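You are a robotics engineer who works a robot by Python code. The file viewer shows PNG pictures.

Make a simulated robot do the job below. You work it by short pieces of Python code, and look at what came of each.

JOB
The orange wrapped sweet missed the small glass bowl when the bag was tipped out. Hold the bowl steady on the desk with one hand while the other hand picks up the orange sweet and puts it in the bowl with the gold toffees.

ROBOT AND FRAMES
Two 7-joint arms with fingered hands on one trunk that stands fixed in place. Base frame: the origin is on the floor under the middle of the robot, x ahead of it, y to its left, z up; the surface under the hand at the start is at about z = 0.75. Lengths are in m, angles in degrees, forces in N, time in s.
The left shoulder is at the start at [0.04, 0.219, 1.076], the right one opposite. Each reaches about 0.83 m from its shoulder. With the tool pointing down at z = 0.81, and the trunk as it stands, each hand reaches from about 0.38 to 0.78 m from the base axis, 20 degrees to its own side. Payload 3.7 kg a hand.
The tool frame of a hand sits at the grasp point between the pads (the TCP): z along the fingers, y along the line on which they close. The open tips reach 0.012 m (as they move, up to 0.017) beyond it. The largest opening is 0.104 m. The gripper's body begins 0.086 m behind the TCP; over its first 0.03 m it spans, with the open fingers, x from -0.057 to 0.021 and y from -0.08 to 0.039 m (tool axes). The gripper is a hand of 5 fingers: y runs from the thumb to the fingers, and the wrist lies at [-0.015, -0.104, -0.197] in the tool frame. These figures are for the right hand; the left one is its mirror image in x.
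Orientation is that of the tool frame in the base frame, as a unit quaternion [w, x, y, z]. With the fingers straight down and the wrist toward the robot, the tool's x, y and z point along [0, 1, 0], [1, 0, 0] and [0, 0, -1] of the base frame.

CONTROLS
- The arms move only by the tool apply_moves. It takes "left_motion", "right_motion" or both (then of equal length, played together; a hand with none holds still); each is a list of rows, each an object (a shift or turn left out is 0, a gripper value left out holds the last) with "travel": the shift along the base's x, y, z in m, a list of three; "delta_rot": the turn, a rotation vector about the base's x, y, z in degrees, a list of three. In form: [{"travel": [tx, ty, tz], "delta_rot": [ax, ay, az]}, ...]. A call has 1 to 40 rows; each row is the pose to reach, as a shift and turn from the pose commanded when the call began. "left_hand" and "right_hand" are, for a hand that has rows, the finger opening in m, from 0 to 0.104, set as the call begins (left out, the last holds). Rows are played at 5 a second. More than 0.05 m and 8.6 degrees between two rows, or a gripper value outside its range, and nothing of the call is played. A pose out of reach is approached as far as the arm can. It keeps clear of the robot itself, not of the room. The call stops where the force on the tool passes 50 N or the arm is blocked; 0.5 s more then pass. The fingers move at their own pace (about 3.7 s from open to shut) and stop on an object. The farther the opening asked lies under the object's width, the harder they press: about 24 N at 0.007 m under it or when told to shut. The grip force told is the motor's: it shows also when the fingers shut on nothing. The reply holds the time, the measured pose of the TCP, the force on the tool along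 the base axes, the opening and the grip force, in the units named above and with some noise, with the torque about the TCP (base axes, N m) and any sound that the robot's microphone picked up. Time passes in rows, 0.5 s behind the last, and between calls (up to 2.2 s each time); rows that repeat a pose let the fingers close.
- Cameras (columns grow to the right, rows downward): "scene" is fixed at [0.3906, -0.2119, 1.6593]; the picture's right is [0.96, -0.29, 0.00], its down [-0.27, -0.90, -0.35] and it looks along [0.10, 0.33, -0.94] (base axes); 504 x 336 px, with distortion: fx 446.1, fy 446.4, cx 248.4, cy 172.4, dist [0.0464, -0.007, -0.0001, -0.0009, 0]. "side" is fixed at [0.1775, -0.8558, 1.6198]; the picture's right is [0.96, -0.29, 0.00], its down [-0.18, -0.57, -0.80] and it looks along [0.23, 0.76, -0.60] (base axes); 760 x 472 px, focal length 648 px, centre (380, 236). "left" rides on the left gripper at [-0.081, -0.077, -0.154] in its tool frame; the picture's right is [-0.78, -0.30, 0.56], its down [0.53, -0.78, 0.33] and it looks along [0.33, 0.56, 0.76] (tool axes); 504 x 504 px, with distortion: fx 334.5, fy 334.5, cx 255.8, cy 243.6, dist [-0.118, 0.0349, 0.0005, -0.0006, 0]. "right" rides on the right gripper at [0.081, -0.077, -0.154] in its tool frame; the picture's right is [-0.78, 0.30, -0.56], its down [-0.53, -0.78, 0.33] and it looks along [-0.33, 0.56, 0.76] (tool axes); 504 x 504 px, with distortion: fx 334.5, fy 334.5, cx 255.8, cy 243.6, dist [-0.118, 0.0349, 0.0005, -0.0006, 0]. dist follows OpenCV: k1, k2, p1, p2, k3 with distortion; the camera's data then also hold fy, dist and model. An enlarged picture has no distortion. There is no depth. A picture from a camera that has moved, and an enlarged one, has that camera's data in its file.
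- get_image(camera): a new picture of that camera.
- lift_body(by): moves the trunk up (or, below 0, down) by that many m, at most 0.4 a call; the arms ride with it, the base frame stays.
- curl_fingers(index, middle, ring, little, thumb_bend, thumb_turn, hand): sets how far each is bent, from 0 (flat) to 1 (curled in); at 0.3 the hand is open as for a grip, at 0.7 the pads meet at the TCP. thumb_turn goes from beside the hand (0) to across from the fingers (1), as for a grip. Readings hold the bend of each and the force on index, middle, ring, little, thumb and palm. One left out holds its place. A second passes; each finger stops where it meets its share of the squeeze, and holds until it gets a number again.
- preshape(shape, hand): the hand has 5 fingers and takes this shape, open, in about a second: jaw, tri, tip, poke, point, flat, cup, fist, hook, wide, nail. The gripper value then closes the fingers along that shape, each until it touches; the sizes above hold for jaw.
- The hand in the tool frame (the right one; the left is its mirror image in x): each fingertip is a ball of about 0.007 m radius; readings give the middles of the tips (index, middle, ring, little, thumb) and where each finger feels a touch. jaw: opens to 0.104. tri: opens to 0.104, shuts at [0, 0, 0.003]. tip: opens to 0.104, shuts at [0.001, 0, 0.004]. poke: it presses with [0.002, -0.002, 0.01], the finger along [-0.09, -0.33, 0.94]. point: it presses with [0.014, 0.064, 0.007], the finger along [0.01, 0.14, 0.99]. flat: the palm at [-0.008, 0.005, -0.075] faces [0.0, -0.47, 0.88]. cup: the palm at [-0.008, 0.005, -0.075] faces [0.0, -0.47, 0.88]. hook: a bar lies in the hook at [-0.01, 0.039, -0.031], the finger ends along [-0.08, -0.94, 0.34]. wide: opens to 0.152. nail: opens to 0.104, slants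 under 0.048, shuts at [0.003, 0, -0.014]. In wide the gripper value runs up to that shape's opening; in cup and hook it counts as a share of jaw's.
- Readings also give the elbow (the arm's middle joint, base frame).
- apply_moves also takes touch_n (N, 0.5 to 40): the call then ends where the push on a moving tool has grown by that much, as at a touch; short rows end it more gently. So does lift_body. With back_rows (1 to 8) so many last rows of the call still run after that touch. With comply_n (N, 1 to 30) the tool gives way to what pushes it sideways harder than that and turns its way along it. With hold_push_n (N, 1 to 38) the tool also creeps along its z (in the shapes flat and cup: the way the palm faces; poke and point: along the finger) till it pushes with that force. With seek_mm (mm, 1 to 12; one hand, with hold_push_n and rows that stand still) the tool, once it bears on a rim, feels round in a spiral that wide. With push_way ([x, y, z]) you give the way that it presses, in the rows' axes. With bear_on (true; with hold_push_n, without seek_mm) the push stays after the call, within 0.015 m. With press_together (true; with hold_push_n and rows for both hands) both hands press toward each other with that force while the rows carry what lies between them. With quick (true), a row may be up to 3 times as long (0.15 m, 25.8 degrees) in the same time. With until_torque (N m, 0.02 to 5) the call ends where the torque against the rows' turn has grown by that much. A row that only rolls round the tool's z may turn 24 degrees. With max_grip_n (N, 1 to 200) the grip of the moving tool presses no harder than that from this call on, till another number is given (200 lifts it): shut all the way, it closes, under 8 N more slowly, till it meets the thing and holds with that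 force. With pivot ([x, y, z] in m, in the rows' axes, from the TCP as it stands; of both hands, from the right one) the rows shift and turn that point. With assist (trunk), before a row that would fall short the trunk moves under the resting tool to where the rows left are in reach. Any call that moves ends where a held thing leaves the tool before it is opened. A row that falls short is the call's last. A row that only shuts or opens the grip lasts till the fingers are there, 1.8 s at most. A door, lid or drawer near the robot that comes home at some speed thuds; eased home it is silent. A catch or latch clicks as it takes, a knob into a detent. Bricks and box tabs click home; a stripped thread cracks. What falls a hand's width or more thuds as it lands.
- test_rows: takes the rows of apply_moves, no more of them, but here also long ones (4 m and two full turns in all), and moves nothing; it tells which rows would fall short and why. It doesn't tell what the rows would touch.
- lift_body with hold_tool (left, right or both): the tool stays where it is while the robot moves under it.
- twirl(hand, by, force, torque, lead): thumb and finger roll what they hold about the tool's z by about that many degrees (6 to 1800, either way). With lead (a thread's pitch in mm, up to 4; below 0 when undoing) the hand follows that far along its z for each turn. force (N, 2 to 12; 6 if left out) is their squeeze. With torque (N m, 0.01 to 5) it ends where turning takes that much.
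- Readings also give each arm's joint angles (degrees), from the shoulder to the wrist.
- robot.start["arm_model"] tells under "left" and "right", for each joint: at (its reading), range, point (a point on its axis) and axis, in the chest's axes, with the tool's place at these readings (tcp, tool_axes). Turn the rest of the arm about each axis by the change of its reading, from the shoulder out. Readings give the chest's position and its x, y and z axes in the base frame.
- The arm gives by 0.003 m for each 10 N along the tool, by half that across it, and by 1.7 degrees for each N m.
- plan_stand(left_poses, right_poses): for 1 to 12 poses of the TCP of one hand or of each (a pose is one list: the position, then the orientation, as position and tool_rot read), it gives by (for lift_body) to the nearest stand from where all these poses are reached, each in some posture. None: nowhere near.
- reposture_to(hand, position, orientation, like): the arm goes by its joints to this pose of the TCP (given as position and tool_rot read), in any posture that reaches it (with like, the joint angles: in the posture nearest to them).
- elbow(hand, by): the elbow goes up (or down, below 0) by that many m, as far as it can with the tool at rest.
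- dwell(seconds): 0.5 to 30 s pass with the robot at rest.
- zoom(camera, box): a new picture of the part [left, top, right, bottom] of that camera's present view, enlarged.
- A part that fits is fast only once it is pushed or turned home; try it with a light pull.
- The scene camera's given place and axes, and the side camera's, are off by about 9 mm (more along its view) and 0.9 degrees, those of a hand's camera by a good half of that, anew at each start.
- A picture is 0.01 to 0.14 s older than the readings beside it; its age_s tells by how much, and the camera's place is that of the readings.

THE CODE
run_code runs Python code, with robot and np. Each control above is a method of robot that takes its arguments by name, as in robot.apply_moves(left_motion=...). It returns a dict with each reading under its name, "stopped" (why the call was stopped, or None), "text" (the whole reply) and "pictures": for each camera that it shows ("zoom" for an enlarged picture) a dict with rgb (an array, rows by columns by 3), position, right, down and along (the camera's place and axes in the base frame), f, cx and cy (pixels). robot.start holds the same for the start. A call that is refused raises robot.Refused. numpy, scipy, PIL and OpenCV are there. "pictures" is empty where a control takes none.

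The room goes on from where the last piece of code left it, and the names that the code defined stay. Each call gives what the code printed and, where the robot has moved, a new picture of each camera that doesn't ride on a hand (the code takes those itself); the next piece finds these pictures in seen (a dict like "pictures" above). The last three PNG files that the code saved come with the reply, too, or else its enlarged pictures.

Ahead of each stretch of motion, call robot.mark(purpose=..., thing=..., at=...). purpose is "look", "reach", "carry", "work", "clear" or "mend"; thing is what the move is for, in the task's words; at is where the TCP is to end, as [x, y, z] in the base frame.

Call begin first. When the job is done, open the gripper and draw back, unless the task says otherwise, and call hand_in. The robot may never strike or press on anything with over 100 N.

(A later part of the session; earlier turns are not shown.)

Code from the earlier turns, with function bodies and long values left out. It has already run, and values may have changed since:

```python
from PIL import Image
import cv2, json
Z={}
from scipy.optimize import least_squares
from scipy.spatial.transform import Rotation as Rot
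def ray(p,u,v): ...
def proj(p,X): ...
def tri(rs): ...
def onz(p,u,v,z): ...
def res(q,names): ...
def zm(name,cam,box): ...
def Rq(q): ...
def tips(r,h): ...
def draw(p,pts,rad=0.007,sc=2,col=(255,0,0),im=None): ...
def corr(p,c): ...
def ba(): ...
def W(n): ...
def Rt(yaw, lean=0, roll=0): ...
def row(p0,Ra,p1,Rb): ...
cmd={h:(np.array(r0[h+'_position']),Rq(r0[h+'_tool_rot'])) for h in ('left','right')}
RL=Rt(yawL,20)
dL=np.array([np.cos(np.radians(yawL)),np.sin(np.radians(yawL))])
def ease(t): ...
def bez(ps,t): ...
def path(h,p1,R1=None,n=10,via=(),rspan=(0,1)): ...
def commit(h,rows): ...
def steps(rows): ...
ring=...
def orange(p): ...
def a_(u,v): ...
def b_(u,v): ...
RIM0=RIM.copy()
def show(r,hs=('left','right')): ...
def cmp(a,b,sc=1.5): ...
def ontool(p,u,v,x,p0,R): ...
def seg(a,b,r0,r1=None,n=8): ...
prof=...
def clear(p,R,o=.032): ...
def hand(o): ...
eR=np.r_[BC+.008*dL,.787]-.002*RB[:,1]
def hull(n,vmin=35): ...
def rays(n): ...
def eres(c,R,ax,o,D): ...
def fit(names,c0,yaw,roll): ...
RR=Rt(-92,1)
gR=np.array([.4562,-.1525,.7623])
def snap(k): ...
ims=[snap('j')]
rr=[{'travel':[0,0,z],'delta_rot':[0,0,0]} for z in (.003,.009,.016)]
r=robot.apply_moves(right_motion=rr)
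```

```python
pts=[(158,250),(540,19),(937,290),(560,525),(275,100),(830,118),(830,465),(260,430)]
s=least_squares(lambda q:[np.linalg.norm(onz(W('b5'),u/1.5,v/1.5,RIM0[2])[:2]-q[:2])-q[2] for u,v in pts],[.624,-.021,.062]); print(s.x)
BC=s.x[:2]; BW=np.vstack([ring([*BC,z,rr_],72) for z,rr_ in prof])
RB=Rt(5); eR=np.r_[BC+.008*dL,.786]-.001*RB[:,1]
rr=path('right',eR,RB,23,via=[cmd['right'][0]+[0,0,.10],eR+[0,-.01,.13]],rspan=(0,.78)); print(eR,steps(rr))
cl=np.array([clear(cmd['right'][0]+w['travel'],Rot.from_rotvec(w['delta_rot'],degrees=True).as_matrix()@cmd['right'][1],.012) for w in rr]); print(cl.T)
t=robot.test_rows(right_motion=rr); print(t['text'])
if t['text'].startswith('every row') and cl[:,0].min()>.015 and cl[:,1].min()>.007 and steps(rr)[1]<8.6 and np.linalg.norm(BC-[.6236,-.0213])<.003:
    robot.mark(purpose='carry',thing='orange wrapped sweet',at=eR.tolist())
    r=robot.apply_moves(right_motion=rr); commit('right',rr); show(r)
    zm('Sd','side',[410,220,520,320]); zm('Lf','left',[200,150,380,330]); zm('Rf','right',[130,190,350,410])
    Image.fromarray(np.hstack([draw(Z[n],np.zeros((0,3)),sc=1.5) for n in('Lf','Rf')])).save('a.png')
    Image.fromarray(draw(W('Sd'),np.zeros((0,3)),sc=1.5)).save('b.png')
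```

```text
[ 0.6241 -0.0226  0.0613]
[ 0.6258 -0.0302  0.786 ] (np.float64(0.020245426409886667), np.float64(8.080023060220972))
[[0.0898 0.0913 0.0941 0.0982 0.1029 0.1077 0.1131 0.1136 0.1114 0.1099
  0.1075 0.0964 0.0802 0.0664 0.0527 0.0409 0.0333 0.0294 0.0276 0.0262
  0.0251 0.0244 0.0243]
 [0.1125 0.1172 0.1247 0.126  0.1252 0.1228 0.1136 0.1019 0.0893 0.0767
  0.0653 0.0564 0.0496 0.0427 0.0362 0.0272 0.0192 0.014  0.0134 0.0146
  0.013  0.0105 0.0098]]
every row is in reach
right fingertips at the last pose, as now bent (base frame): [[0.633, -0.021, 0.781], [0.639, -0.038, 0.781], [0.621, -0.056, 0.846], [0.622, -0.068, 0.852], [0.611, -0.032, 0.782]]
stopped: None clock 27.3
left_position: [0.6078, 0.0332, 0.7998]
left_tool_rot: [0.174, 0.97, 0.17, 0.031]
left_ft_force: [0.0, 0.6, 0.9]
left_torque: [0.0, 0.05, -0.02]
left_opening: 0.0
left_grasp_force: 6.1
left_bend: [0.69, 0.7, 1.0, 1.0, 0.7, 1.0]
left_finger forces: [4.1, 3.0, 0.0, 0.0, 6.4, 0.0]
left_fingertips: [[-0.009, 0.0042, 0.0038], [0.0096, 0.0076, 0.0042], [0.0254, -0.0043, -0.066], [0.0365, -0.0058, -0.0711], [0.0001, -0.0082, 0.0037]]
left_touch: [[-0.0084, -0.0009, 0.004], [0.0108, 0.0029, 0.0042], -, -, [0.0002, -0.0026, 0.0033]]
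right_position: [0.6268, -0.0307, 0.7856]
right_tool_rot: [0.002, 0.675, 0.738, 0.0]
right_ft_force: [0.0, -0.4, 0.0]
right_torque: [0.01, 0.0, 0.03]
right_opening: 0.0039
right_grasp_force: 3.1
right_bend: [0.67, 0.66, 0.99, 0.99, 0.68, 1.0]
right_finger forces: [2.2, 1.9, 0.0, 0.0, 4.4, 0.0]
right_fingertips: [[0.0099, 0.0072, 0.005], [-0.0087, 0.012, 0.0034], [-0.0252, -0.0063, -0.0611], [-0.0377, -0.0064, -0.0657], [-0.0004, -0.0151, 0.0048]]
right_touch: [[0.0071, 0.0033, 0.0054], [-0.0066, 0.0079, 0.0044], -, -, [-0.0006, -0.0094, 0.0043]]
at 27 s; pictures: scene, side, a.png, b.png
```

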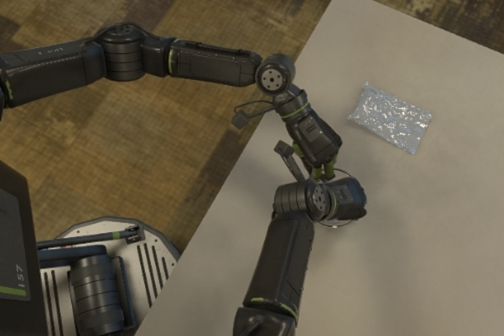

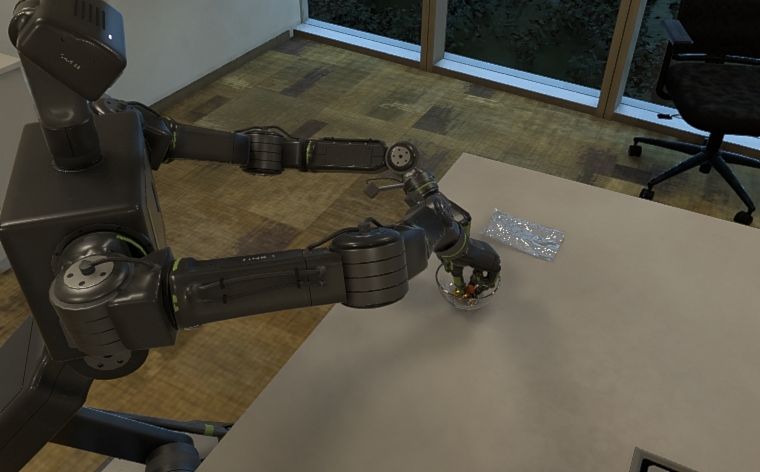

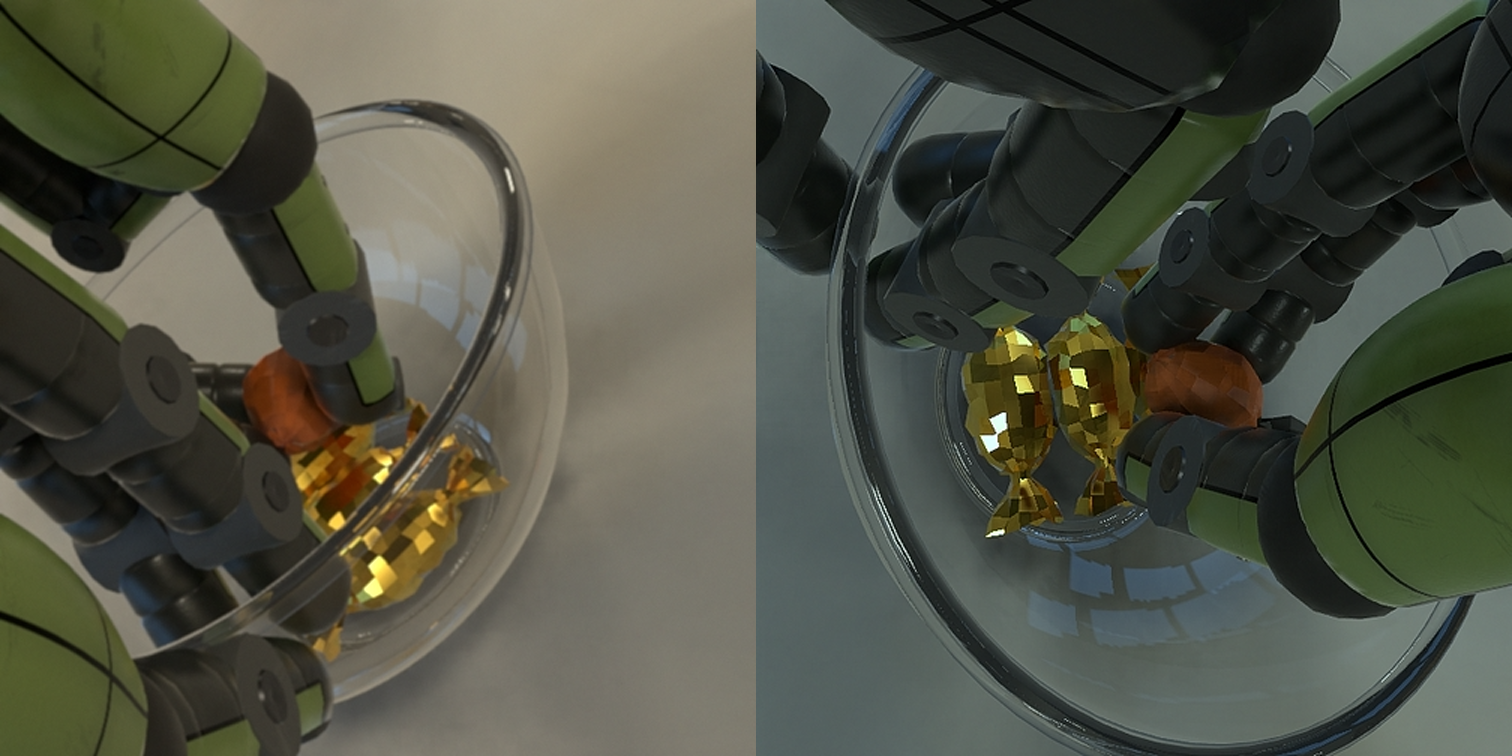

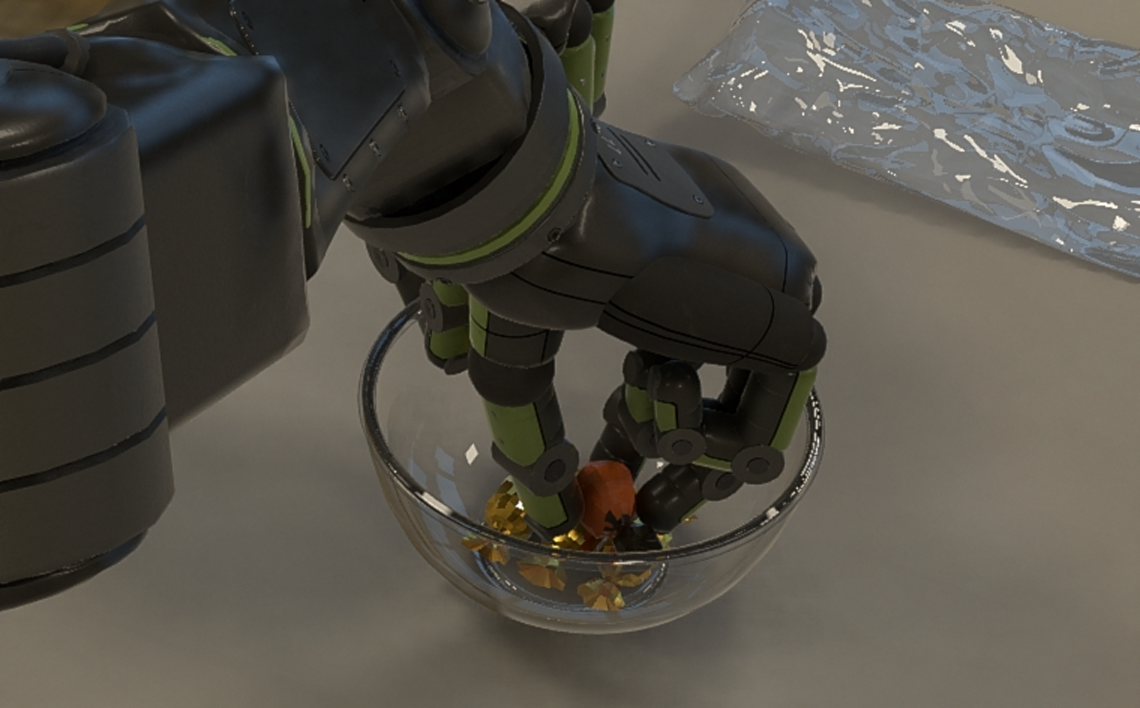

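```python
robot.mark(purpose='clear',thing='orange wrapped sweet',at=(eR-[0,0,.002]).tolist())
rr=[{'travel':[0,0,z],'delta_rot':[0,0,0]} for z in (-.0012,-.0018,-.002)]
r=robot.apply_moves(right_motion=rr,right_hand=.029); commit('right',rr); show(r)
zm('Sd','side',[410,220,520,320]); zm('Lf','left',[200,150,380,330]); zm('Rf','right',[130,190,350,410])
Image.fromarray(np.hstack([draw(Z[n],np.zeros((0,3)),sc=1.5) for n in('Lf','Rf')])).save('a.png')
Image.fromarray(draw(W('Sd'),np.zeros((0,3)),sc=1.5)).save('b.png')
```

```text
stopped: None clock 28.4
left_position: [0.6078, 0.0332, 0.7998]
left_tool_rot: [0.174, 0.969, 0.17, 0.031]
left_ft_force: [-0.1, -0.7, 0.7]
left_torque: [-0.03, 0.0, 0.03]
left_opening: 0.0
left_grasp_force: 5.5
left_bend: [0.69, 0.7, 1.0, 1.0, 0.7, 1.0]
left_finger forces: [4.1, 2.9, 0.0, 0.1, 6.4, 0.0]
left_fingertips: [[-0.009, 0.0042, 0.0038], [0.0096, 0.0076, 0.0042], [0.0254, -0.0043, -0.066], [0.0365, -0.0058, -0.0711], [0.0001, -0.0082, 0.0037]]
left_touch: [[-0.0094, 0.0003, 0.0042], [0.0111, 0.0021, 0.004], -, -, [-0.0008, -0.0026, 0.003]]
right_position: [0.6258, -0.0297, 0.7836]
right_tool_rot: [0.001, 0.675, 0.738, 0.0]
right_ft_force: [-0.4, 0.3, 0.2]
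right_torque: [-0.02, -0.02, -0.02]
right_opening: 0.0298
right_grasp_force: 0.1
right_bend: [0.58, 0.59, 0.97, 0.97, 0.58, 1.0]
right_finger forces: [0.0, 0.0, 0.0, 0.0, 0.0, 0.1]
right_fingertips: [[0.0091, 0.0222, 0.0043], [-0.0097, 0.0222, 0.0047], [-0.0256, -0.0068, -0.0579], [-0.0379, -0.0067, -0.0633], [-0.0004, -0.0239, 0.0025]]
at 28 s; pictures: scene, side, a.png, b.png
```

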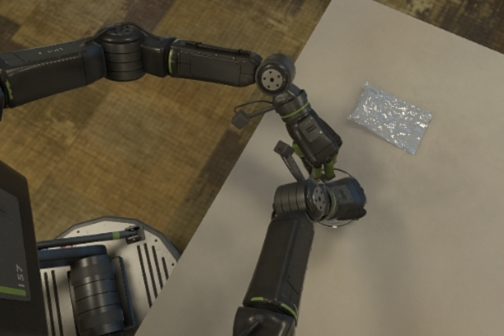

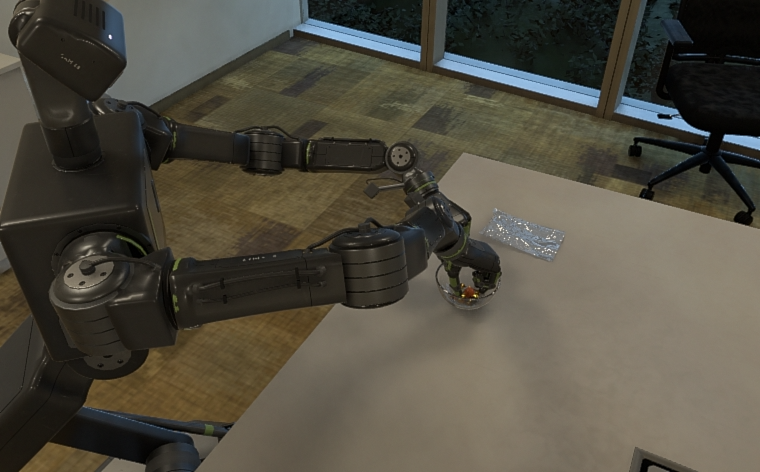

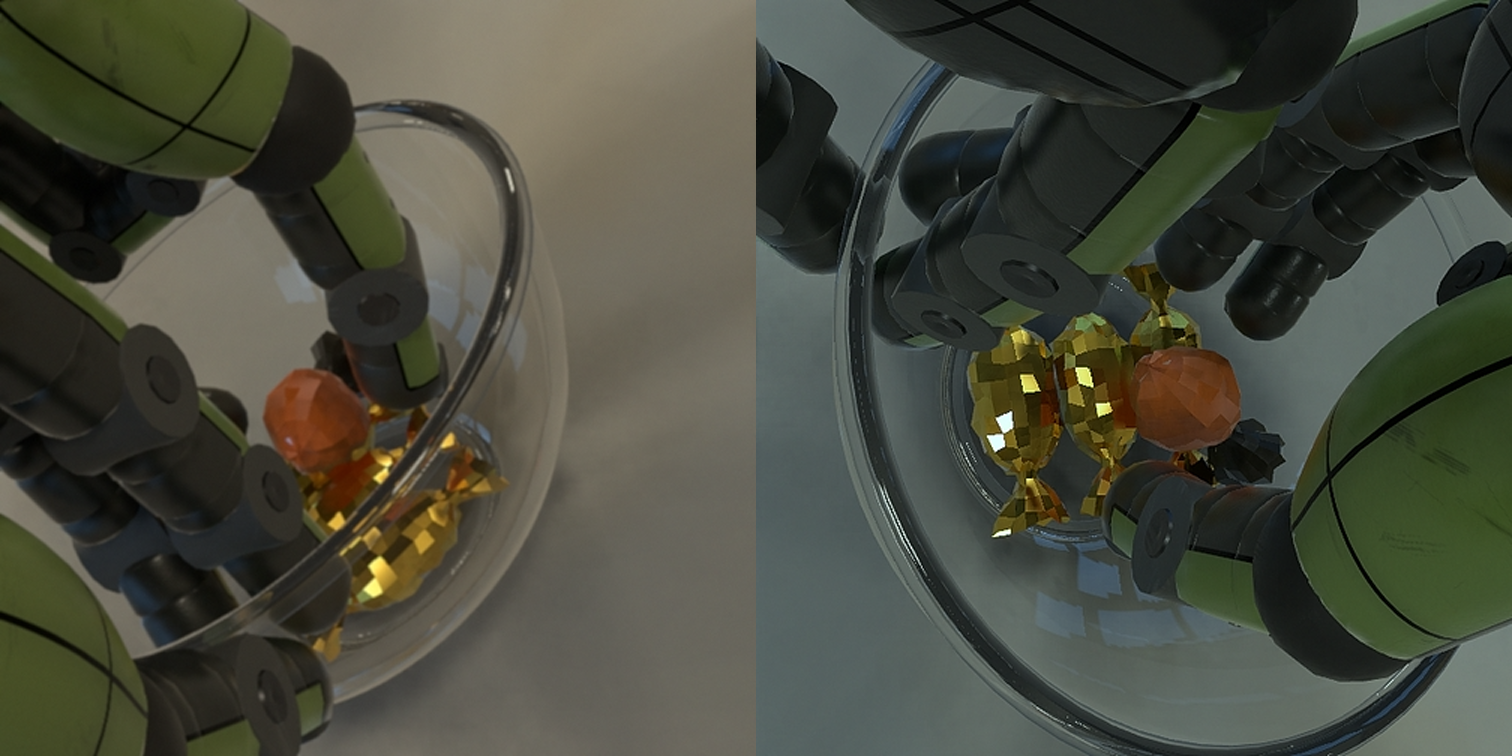

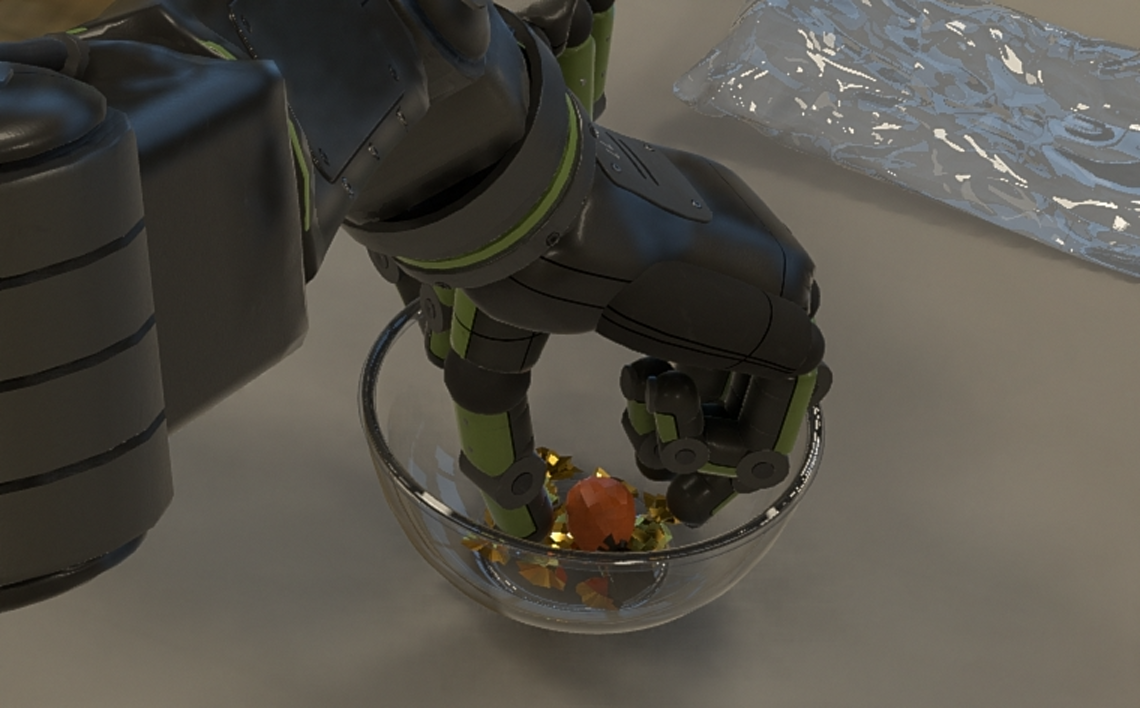

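```python
p0=cmd['right'][0]; outR=np.array([.57,-.15,.92])
rr=path('right',outR,RB,12,via=[p0+[0,0,.07],p0+[0,-.02,.125]])
cl=np.array([clear(p0+w['travel'],RB,.03) for w in rr]); print(cl.T,steps(rr))
t=robot.test_rows(right_motion=rr); assert t['text'].startswith('every row') and cl[:,0].min()>.015
robot.mark(purpose='clear',thing='orange wrapped sweet',at=outR.tolist())
r=robot.apply_moves(right_motion=rr); commit('right',rr); show(r)
zm('b6','side',[430,255,510,315]); u,v,_=orange(Z['b6']); s_=onz(W('b6'),u,v,.778); print('sweet',s_)
assert r['stopped'] is None and np.linalg.norm(s_[:2]-BC)<.045
p0=cmd['left'][0]; outL=np.array([.57,.13,.92])
rl=path('left',outL,RL,11,via=[p0-.08*RL[:,2]])
t=robot.test_rows(left_motion=rl); assert t['text'].startswith('every row')
robot.mark(purpose='clear',thing='small glass bowl',at=outL.tolist())
r=robot.apply_moves(left_motion=[{'travel':[0,0,0]}],left_hand=.03); show(r,('left',))
assert max(r['left_finger forces'])<.5 and r['left_opening']>.02
r=robot.apply_moves(left_motion=rl); commit('left',rl); show(r)
zm('b7','side',[430,255,510,315]); zm('Cg','scene',[290,150,386,246])
Image.fromarray(Z['b7']['rgb']).save('a.png'); Image.fromarray(draw(W('Cg'),ring(RIM0,90),rad=.0003)).save('b.png')
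```

```text
[[0.0257 0.0272 0.03   0.0325 0.0368 0.0506 0.0692 0.0893 0.1094 0.1293
  0.1444 0.1503]
 [0.0053 0.0088 0.016  0.0227 0.0362 0.0524 0.0687 0.0813 0.0941 0.1048
  0.1134 0.117 ]] (np.float64(0.025502188496777625), np.float64(1.0711254740828663e-15))
stopped: None clock 31.2
left_position: [0.6077, 0.0326, 0.7997]
left_tool_rot: [0.174, 0.969, 0.17, 0.031]
left_ft_force: [-0.2, 0.5, 0.4]
left_torque: [-0.01, 0.02, 0.01]
left_opening: 0.0
left_grasp_force: 6.0
left_bend: [0.7, 0.7, 1.0, 1.0, 0.7, 1.0]
left_finger forces: [3.5, 2.6, 0.0, 0.1, 6.6, 0.0]
left_fingertips: [[-0.009, 0.0042, 0.0038], [0.0096, 0.0076, 0.0042], [0.0254, -0.0043, -0.066], [0.0365, -0.0058, -0.0711], [0.0001, -0.0082, 0.0037]]
left_touch: [[-0.0095, 0.0, 0.0039], [0.0105, 0.0018, 0.005], -, -, [-0.0002, -0.0017, 0.003]]
right_position: [0.5701, -0.1502, 0.9194]
right_tool_rot: [0.001, 0.676, 0.737, 0.002]
right_ft_force: [0.4, 1.0, -0.4]
right_torque: [-0.02, 0.0, 0.03]
right_opening: 0.0291
right_grasp_force: 0.0
right_bend: [0.59, 0.59, 0.95, 0.96, 0.59, 1.0]
right_finger forces: [0.0, 0.0, 0.1, 0.1, 0.0, 0.0]
right_fingertips: [[0.0091, 0.0222, 0.0043], [-0.0097, 0.0222, 0.0047], [-0.0257, -0.007, -0.056], [-0.036, -0.0088, -0.0621], [0.0004, -0.022, 0.0034]]
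sweet [ 0.6232 -0.0357  0.778 ]
stopped: None clock 32.7
left_position: [0.6078, 0.0326, 0.7996]
left_tool_rot: [0.174, 0.97, 0.17, 0.031]
left_ft_force: [0.4, 0.8, -0.6]
left_mean force: [-0.1, 0.24, 0.25]
left_torque: [0.01, 0.02, -0.04]
left_opening: 0.0295
left_grasp_force: 0.1
left_bend: [0.58, 0.59, 0.95, 0.97, 0.58, 1.0]
left_finger forces: [0.0, 0.0, 0.1, 0.0, 0.1, 0.0]
left_fingertips: [[-0.0087, 0.0219, 0.0044], [0.0088, 0.0216, 0.0047], [0.0249, -0.0068, -0.0562], [0.0375, -0.008, -0.063], [0.0003, -0.0234, 0.0034]]
stopped: None clock 35.3
left_position: [0.5678, 0.1295, 0.9219]
left_tool_rot: [0.174, 0.97, 0.17, 0.031]
left_ft_force: [-0.7, -0.1, 0.1]
left_torque: [0.04, -0.02, 0.02]
left_opening: 0.0295
left_grasp_force: 0.1
left_bend: [0.58, 0.59, 0.95, 0.96, 0.58, 1.0]
left_finger forces: [0.1, 0.1, 0.1, 0.1, 0.0, 0.0]
left_fingertips: [[-0.0087, 0.0219, 0.0044], [0.0088, 0.0216, 0.0047], [0.0245, -0.0068, -0.0554], [0.0364, -0.0084, -0.0619], [0.0003, -0.0234, 0.0034]]
right_position: [0.5697, -0.1487, 0.9185]
right_tool_rot: [0.001, 0.676, 0.737, 0.001]
right_ft_force: [0.0, -0.5, 0.0]
right_torque: [0.03, 0.0, 0.0]
right_opening: 0.0291
right_grasp_force: 0.1
right_bend: [0.59, 0.59, 0.95, 0.96, 0.59, 1.0]
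right_finger forces: [0.1, 0.0, 0.1, 0.0, 0.0, 0.1]
right_fingertips: [[0.0091, 0.0222, 0.0043], [-0.0097, 0.0222, 0.0047], [-0.0257, -0.007, -0.056], [-0.036, -0.0088, -0.0621], [0.0004, -0.022, 0.0034]]
at 35 s; pictures: scene, side, a.png, b.png
```

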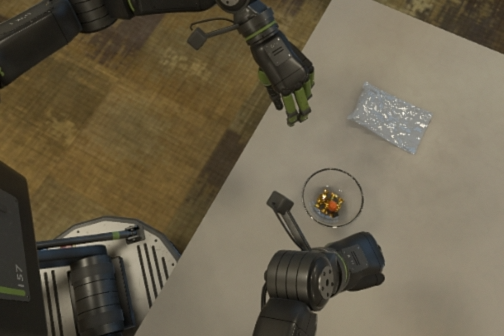

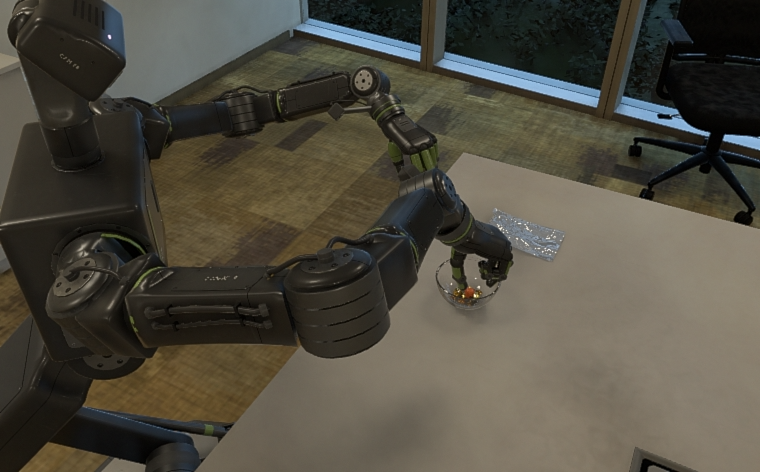

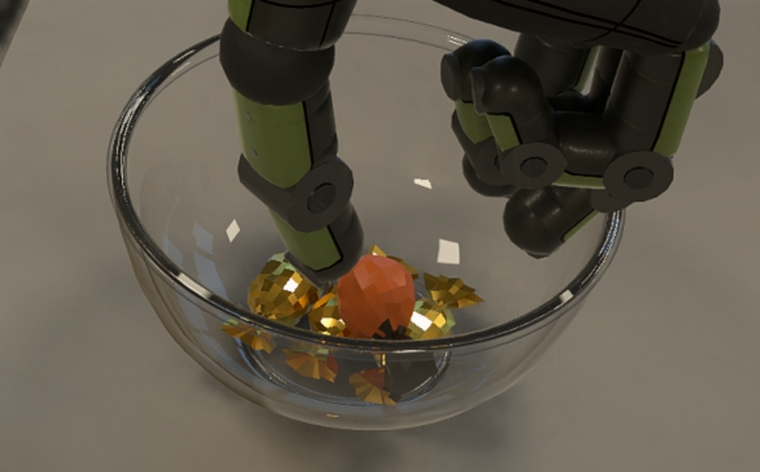

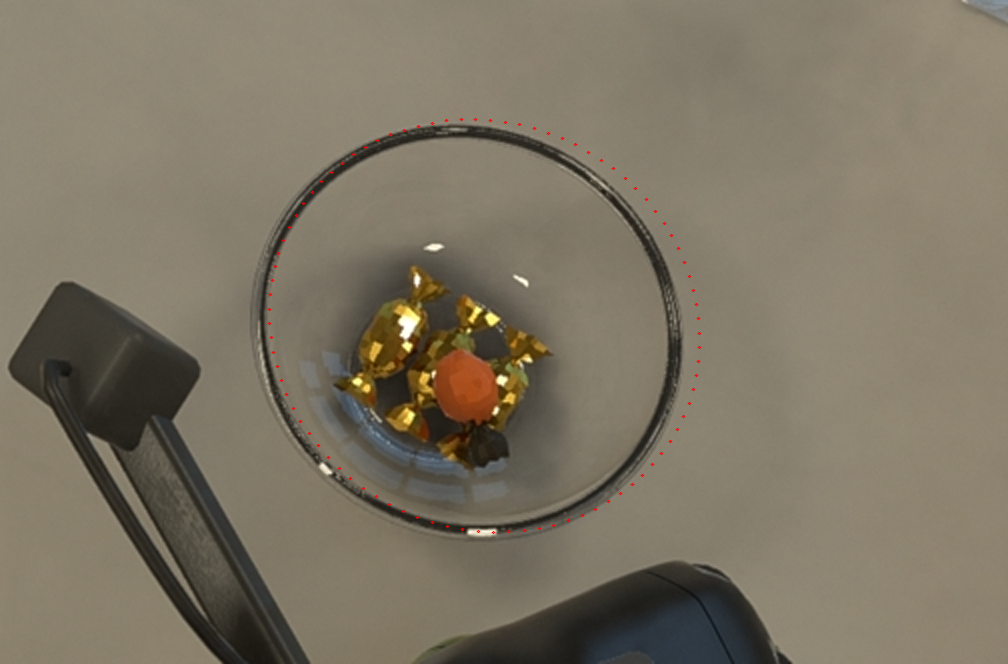

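Request:
hand_in()

```text
Handed in.
```

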